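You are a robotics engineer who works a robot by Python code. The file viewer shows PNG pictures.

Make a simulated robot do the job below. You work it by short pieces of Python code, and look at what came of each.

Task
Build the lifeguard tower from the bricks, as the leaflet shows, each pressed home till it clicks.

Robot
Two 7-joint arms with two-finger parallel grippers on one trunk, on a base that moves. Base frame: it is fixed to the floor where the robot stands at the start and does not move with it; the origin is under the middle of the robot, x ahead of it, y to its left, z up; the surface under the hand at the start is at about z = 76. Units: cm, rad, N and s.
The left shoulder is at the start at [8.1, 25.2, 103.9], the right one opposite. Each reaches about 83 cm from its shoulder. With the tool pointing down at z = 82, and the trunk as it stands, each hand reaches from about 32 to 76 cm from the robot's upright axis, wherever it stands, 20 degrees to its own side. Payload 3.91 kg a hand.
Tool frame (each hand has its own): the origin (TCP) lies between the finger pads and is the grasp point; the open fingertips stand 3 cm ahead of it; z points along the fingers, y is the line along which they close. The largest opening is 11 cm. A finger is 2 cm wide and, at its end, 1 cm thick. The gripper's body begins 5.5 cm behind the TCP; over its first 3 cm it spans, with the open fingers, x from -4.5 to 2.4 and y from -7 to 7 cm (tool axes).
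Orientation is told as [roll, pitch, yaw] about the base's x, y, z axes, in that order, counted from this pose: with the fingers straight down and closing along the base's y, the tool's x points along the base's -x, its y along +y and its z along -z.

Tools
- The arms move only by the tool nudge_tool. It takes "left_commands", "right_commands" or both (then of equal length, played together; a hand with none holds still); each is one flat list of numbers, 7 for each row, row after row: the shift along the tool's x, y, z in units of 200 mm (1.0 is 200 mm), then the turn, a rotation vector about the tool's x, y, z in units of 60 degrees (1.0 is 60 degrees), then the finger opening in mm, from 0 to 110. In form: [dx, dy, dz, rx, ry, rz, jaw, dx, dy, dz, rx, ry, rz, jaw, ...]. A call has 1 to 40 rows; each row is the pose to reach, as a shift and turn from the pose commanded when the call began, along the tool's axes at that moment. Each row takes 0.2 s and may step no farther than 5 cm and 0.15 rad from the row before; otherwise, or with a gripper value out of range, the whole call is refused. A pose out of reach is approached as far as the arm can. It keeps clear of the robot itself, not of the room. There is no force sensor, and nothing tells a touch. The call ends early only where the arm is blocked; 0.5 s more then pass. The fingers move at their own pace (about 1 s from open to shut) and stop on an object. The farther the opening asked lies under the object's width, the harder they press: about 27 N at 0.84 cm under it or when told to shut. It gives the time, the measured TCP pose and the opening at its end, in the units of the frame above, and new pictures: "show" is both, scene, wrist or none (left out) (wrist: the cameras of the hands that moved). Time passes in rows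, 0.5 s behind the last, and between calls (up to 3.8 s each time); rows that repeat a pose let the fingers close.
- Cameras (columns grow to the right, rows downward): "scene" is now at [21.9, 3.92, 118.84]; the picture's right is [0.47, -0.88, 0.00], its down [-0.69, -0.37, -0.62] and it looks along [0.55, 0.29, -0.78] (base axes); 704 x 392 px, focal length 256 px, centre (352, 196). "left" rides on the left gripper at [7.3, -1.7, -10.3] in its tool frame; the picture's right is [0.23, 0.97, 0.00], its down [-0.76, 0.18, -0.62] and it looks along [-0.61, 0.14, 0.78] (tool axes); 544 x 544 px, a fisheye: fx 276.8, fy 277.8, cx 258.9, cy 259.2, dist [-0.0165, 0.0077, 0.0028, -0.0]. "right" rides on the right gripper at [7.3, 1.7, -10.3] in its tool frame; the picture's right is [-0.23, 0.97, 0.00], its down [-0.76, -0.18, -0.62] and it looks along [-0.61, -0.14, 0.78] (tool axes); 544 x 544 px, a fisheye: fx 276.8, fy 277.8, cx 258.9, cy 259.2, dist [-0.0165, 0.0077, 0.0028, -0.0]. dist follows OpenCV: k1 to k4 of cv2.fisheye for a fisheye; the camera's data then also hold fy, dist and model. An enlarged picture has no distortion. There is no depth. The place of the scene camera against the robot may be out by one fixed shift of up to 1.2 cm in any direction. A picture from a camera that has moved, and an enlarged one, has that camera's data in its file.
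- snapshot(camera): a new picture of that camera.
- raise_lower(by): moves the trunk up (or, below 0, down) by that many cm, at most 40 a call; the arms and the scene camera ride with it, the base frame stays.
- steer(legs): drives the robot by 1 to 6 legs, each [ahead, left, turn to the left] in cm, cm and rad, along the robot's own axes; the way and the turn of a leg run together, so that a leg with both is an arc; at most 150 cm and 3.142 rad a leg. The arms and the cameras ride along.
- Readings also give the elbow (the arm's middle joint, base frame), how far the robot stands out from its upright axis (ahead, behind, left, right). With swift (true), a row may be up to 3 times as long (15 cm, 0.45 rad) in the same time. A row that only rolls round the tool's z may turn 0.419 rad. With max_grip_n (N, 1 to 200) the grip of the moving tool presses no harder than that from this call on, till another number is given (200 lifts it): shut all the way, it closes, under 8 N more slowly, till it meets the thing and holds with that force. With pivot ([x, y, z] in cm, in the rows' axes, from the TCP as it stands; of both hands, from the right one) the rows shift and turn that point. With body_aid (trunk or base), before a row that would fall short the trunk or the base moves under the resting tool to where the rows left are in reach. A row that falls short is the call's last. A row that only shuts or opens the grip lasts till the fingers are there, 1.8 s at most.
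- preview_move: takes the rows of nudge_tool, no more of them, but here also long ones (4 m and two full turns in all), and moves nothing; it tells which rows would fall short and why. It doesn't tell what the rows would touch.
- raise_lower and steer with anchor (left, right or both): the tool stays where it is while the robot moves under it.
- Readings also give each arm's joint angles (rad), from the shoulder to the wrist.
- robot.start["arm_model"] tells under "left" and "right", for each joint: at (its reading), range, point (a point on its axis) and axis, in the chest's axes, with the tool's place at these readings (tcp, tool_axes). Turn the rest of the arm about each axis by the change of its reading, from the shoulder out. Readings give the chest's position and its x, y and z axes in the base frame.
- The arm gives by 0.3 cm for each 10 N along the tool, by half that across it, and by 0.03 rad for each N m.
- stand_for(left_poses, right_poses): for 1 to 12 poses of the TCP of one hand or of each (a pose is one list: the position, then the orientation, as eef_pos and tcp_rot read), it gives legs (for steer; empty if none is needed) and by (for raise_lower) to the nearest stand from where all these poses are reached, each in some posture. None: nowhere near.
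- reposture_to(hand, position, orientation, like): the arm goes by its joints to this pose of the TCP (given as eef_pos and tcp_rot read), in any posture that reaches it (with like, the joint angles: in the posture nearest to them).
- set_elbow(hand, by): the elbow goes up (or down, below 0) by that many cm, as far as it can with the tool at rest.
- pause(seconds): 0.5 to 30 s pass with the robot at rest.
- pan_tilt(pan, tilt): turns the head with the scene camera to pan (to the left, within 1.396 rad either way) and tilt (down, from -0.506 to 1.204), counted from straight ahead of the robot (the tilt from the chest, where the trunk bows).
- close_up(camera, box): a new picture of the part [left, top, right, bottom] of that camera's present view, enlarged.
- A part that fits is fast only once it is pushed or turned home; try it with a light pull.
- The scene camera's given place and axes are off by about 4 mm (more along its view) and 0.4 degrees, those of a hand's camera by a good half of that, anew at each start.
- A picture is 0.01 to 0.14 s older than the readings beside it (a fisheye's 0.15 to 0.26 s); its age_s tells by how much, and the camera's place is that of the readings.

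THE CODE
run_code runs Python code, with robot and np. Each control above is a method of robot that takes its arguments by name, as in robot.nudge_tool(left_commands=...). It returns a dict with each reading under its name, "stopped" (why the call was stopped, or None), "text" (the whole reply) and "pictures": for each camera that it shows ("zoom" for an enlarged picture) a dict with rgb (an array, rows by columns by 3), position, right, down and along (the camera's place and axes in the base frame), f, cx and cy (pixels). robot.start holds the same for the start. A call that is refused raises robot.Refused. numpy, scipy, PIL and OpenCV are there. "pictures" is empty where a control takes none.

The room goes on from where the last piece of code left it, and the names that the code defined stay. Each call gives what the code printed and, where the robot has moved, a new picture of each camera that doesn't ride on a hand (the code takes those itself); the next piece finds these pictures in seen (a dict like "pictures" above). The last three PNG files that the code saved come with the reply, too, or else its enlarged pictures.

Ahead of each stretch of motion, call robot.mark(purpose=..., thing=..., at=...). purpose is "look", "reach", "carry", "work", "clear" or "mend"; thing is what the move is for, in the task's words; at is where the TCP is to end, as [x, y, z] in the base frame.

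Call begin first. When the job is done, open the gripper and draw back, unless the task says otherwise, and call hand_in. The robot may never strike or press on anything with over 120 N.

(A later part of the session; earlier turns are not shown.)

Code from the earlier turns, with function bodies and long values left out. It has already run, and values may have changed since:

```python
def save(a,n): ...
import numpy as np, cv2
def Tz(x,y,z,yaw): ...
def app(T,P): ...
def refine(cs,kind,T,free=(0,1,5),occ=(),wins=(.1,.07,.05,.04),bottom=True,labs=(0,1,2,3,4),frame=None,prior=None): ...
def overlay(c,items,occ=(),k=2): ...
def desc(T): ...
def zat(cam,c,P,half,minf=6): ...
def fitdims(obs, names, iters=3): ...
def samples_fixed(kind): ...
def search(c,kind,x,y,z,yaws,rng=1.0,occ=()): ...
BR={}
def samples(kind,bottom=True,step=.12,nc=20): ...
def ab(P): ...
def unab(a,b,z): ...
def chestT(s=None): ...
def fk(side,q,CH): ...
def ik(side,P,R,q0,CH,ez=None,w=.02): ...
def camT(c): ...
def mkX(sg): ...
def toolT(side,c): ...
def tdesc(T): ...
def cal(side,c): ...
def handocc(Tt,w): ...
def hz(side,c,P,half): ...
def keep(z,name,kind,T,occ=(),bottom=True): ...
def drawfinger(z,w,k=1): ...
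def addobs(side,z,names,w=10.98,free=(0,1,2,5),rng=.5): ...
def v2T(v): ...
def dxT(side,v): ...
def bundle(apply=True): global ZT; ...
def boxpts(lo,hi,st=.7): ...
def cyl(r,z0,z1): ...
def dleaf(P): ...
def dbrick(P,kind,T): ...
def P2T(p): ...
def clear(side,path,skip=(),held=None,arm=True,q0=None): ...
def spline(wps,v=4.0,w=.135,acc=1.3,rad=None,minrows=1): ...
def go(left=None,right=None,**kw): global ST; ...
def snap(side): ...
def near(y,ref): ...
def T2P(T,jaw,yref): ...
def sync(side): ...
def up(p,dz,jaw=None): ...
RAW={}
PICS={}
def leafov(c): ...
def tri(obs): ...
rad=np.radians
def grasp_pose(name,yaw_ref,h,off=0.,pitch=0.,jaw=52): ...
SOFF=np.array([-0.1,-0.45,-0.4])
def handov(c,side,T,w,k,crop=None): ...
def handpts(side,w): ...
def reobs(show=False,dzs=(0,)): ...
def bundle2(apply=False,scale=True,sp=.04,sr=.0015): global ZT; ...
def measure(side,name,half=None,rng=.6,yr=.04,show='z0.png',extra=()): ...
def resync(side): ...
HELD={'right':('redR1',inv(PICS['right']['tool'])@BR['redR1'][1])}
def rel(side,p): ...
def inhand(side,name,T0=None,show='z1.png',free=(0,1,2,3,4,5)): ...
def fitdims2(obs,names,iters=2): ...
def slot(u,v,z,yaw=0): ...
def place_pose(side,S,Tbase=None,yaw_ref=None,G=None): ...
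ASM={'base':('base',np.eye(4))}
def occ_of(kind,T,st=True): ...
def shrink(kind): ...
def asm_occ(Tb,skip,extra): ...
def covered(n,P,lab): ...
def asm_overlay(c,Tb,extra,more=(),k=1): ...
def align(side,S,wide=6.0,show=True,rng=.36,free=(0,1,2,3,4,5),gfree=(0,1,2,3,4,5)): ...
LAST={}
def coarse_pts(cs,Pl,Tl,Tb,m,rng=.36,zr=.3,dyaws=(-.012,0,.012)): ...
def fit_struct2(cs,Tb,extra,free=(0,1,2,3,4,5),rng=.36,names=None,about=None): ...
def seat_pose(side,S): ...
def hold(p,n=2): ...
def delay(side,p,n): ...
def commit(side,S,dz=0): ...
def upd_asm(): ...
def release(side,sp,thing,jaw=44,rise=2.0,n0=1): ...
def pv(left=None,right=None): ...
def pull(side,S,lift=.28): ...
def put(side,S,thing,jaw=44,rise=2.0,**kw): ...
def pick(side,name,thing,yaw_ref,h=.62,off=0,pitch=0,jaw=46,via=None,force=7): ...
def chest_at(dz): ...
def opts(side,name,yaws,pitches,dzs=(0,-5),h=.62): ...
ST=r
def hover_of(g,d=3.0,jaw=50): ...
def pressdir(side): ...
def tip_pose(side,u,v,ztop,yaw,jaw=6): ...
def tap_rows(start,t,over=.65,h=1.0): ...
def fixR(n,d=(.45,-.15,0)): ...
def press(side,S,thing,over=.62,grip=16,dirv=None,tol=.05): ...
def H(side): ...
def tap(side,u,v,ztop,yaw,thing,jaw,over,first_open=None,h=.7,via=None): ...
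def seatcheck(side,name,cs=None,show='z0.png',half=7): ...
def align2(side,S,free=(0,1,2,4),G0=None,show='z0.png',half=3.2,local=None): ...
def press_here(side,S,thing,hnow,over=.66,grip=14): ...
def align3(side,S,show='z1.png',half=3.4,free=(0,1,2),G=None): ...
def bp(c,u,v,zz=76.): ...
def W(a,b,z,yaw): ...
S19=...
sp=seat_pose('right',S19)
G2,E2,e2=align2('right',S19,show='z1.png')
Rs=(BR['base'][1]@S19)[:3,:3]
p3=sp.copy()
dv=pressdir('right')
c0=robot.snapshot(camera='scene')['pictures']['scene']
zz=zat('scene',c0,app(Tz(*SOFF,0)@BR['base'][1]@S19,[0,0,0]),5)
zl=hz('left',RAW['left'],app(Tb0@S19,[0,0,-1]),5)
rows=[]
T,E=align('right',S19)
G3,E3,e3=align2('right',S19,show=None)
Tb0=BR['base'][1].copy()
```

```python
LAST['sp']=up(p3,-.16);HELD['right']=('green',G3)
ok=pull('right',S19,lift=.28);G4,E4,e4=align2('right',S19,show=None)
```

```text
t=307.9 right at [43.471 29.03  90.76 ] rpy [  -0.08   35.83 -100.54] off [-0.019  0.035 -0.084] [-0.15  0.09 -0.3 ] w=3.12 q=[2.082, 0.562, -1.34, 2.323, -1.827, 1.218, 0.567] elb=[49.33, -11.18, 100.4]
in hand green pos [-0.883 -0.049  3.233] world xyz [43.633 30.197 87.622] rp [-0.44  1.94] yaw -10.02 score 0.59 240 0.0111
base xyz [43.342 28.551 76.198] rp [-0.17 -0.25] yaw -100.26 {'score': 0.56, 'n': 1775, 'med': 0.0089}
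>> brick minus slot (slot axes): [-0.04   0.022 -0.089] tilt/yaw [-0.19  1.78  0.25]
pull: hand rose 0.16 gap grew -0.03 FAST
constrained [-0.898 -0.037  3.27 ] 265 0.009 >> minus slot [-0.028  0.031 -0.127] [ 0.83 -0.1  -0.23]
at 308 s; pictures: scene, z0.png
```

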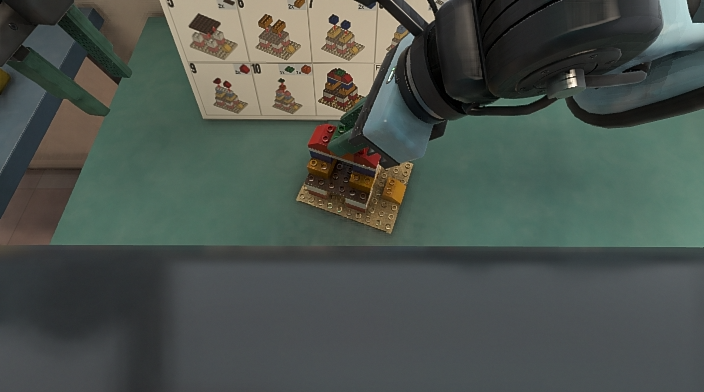

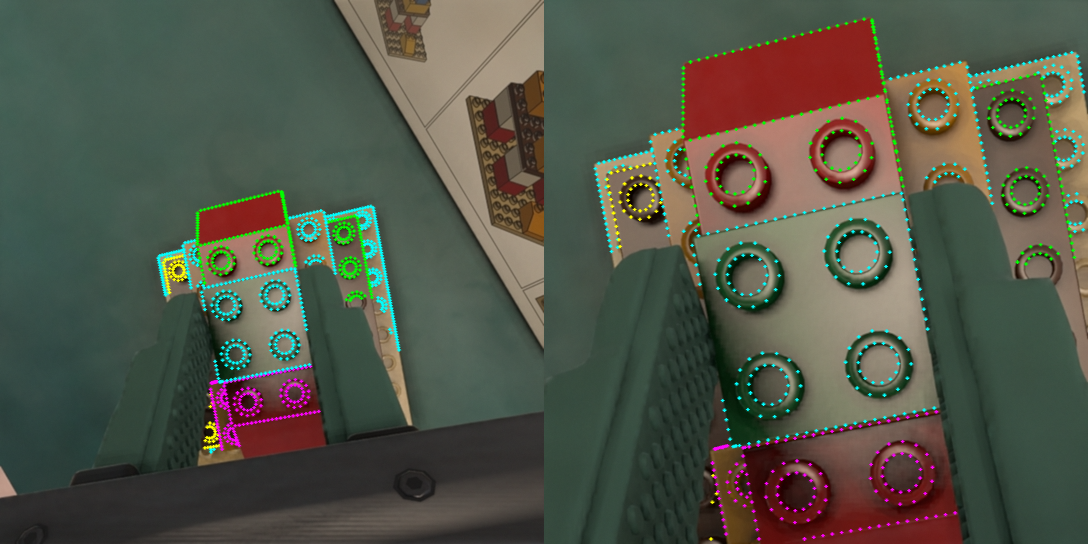

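```python
commit('right',S19);sp=LAST['sp'].copy()
end=sp.copy();end[:3]=unab(45,3,98);end[4]=rad(25);end[6]=50
a=up(sp,3.0,46);a[:3]+=np.array([np.cos(sp[5]),np.sin(sp[5]),0])*1.0
pR=np.vstack([up(sp,-.03),up(sp,-.03),up(sp,-.03,46),spline([up(sp,-.03,46),a,end],rad=[1.5])])
print(clear('right',pR[3:],skip=['green'])[0])
if pv(right=pR):
    robot.mark(purpose='clear',thing='green plate',at=[float(x) for x in end[:3]])
    go(right=pR)
    for nm in ['green','slopeL','slopeR','orange']:
        try: seatcheck('scene',nm,show='z0.png' if nm=='green' else None)
        except Exception as e: print(nm,e)
    c0=robot.snapshot(camera='scene')['pictures']['scene']
    z1_=robot.close_up(camera='scene',box=[255,110,455,240])['pictures']['zoom'];z2_=robot.close_up(camera='scene',box=[305,55,445,125])['pictures']['zoom']
    save(z1_['rgb'],'z1.png');save(z2_['rgb'],'z2.png')
```

```text
{'orange': (0.7, (0, 'finger')), 'slopeR': (1.3, (0, 'finger')), 'slopeL': (1.6, (0, 'finger')), 'plateW': (2.3, (0, 'finger')), 'blueR': (3.2, (0, 'finger'))}
preview: every row is in reach
t=311.0 right at [43.844 10.645 98.072] rpy [   0.12   25.04 -100.19] off [ 0.03  -0.047  0.072] [ 0.02 -0.11 -0.04] w=5.01 q=[2.211, 1.087, -1.08, 2.416, -1.227, 1.466, 0.169] elb=[39.69, -26.08, 104.14]
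green scene base xyz [43.237 28.176 75.757] rp [-0.44 -0.14] yaw -100.69 {'score': 0.56, 'n': 4752, 'med': 0.0105} | z only -0.017 361 0.0112 | z, tilt -0.018 [-0.63 -0.29]
slopeL scene base xyz [43.244 28.174 75.747] rp [-0.41 -0.16] yaw -100.69 {'score': 0.56, 'n': 4697, 'med': 0.011} | z only 0.007 224 0.0115 | z, tilt 0.004 [-0.15 -0.17]
slopeR scene base xyz [43.244 28.172 75.745] rp [-0.41 -0.2 ] yaw -100.70 {'score': 0.56, 'n': 5165, 'med': 0.0106} | z only 0.001 347 0.013 | z, tilt 0.005 [-0.64 -0.61]
orange need at least one array to concatenate
at 311 s; pictures: scene, z0.png, z1.png, z2.png
```

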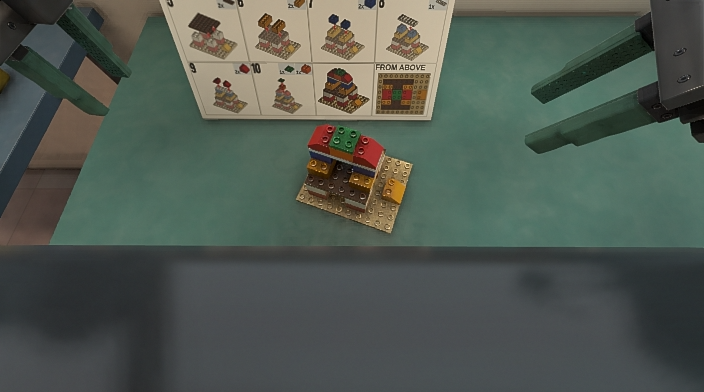

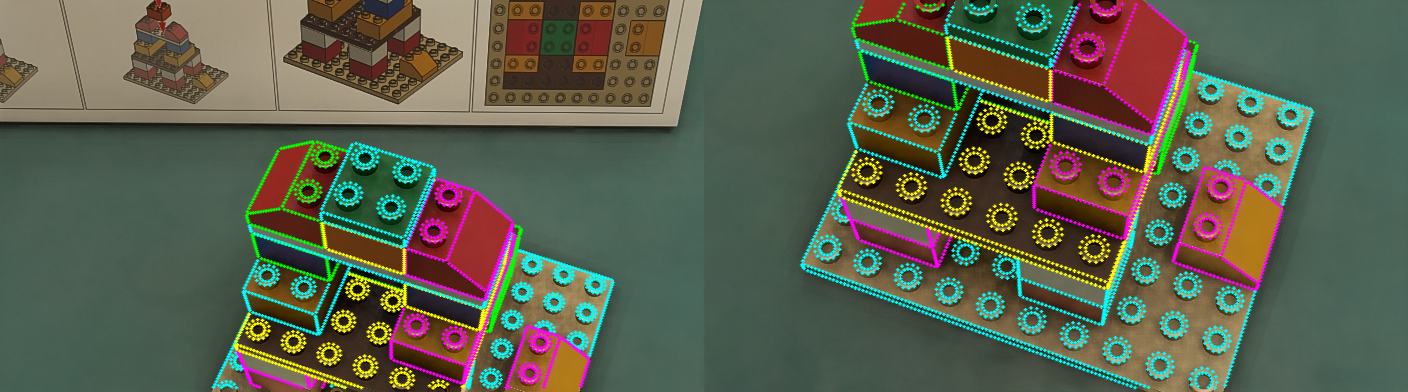

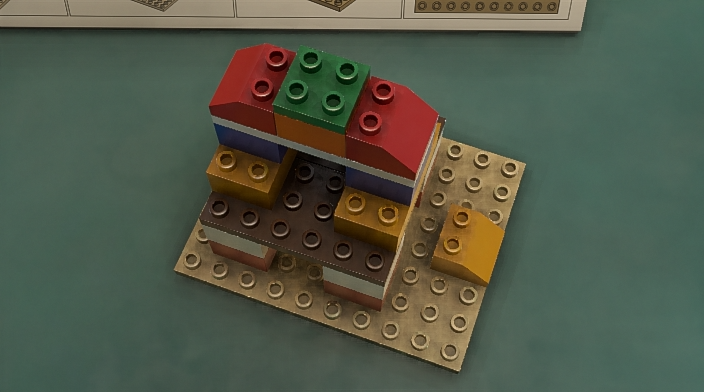

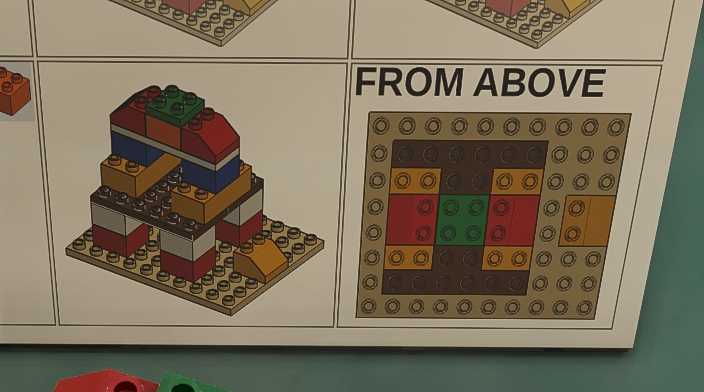

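```python
for nm in ['slopeY','brown1','brown2','yel1','yel2']:
    try: seatcheck('scene',nm,show=None)
    except Exception as e: print(nm,e)
snap('right');zr=hz('right',RAW['right'],app(BR['base'][1],[0,0,5]),11);save(zr['rgb'],'z0.png')
print(ST['left_width'],ST['right_width'],len(ASM))
```

```text
slopeY scene base xyz [43.232 28.174 75.768] rp [-0.44 -0.16] yaw -100.69 {'score': 0.57, 'n': 2315, 'med': 0.0116} | z only -0.0 209 0.011 | z, tilt 0.002 [-0.14 -0.26]
brown1 scene base xyz [43.243 28.174 75.748] rp [-0.4  -0.17] yaw -100.71 {'score': 0.56, 'n': 5132, 'med': 0.0115} | z only -0.079 74 0.0079 | z, tilt -0.497 [31.73  2.49]
brown2 scene base xyz [43.239 28.175 75.755] rp [-0.42 -0.16] yaw -100.70 {'score': 0.58, 'n': 4786, 'med': 0.0121} | z only 0.0 963 0.0112 | z, tilt -0.004 [-0.16 -0.11]
yel1 scene base xyz [43.243 28.173 75.748] rp [-0.42 -0.16] yaw -100.69 {'score': 0.56, 'n': 5043, 'med': 0.0118} | z only -0.007 255 0.0099 | z, tilt 0.069 [-0.01 -1.45]
yel2 scene base xyz [43.241 28.173 75.751] rp [-0.42 -0.17] yaw -100.69 {'score': 0.56, 'n': 5420, 'med': 0.0121} | z only -0.012 282 0.0088 | z, tilt 0.007 [ 0.21 -0.36]
4.38 5.01 21
at 311 s; pictures: z0.png
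```

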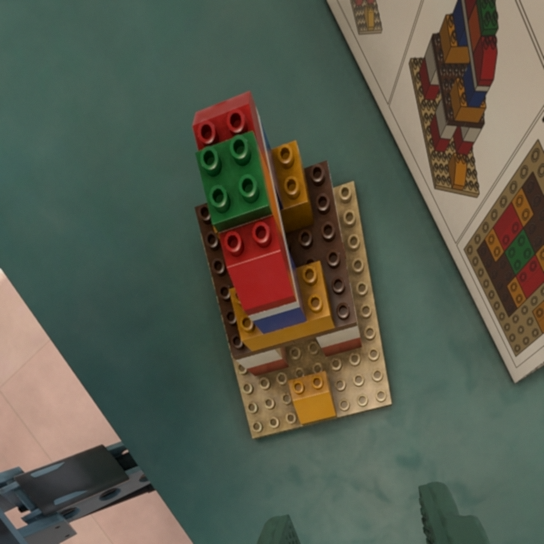

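Request:
hand_in()

```text
Handed in.
```

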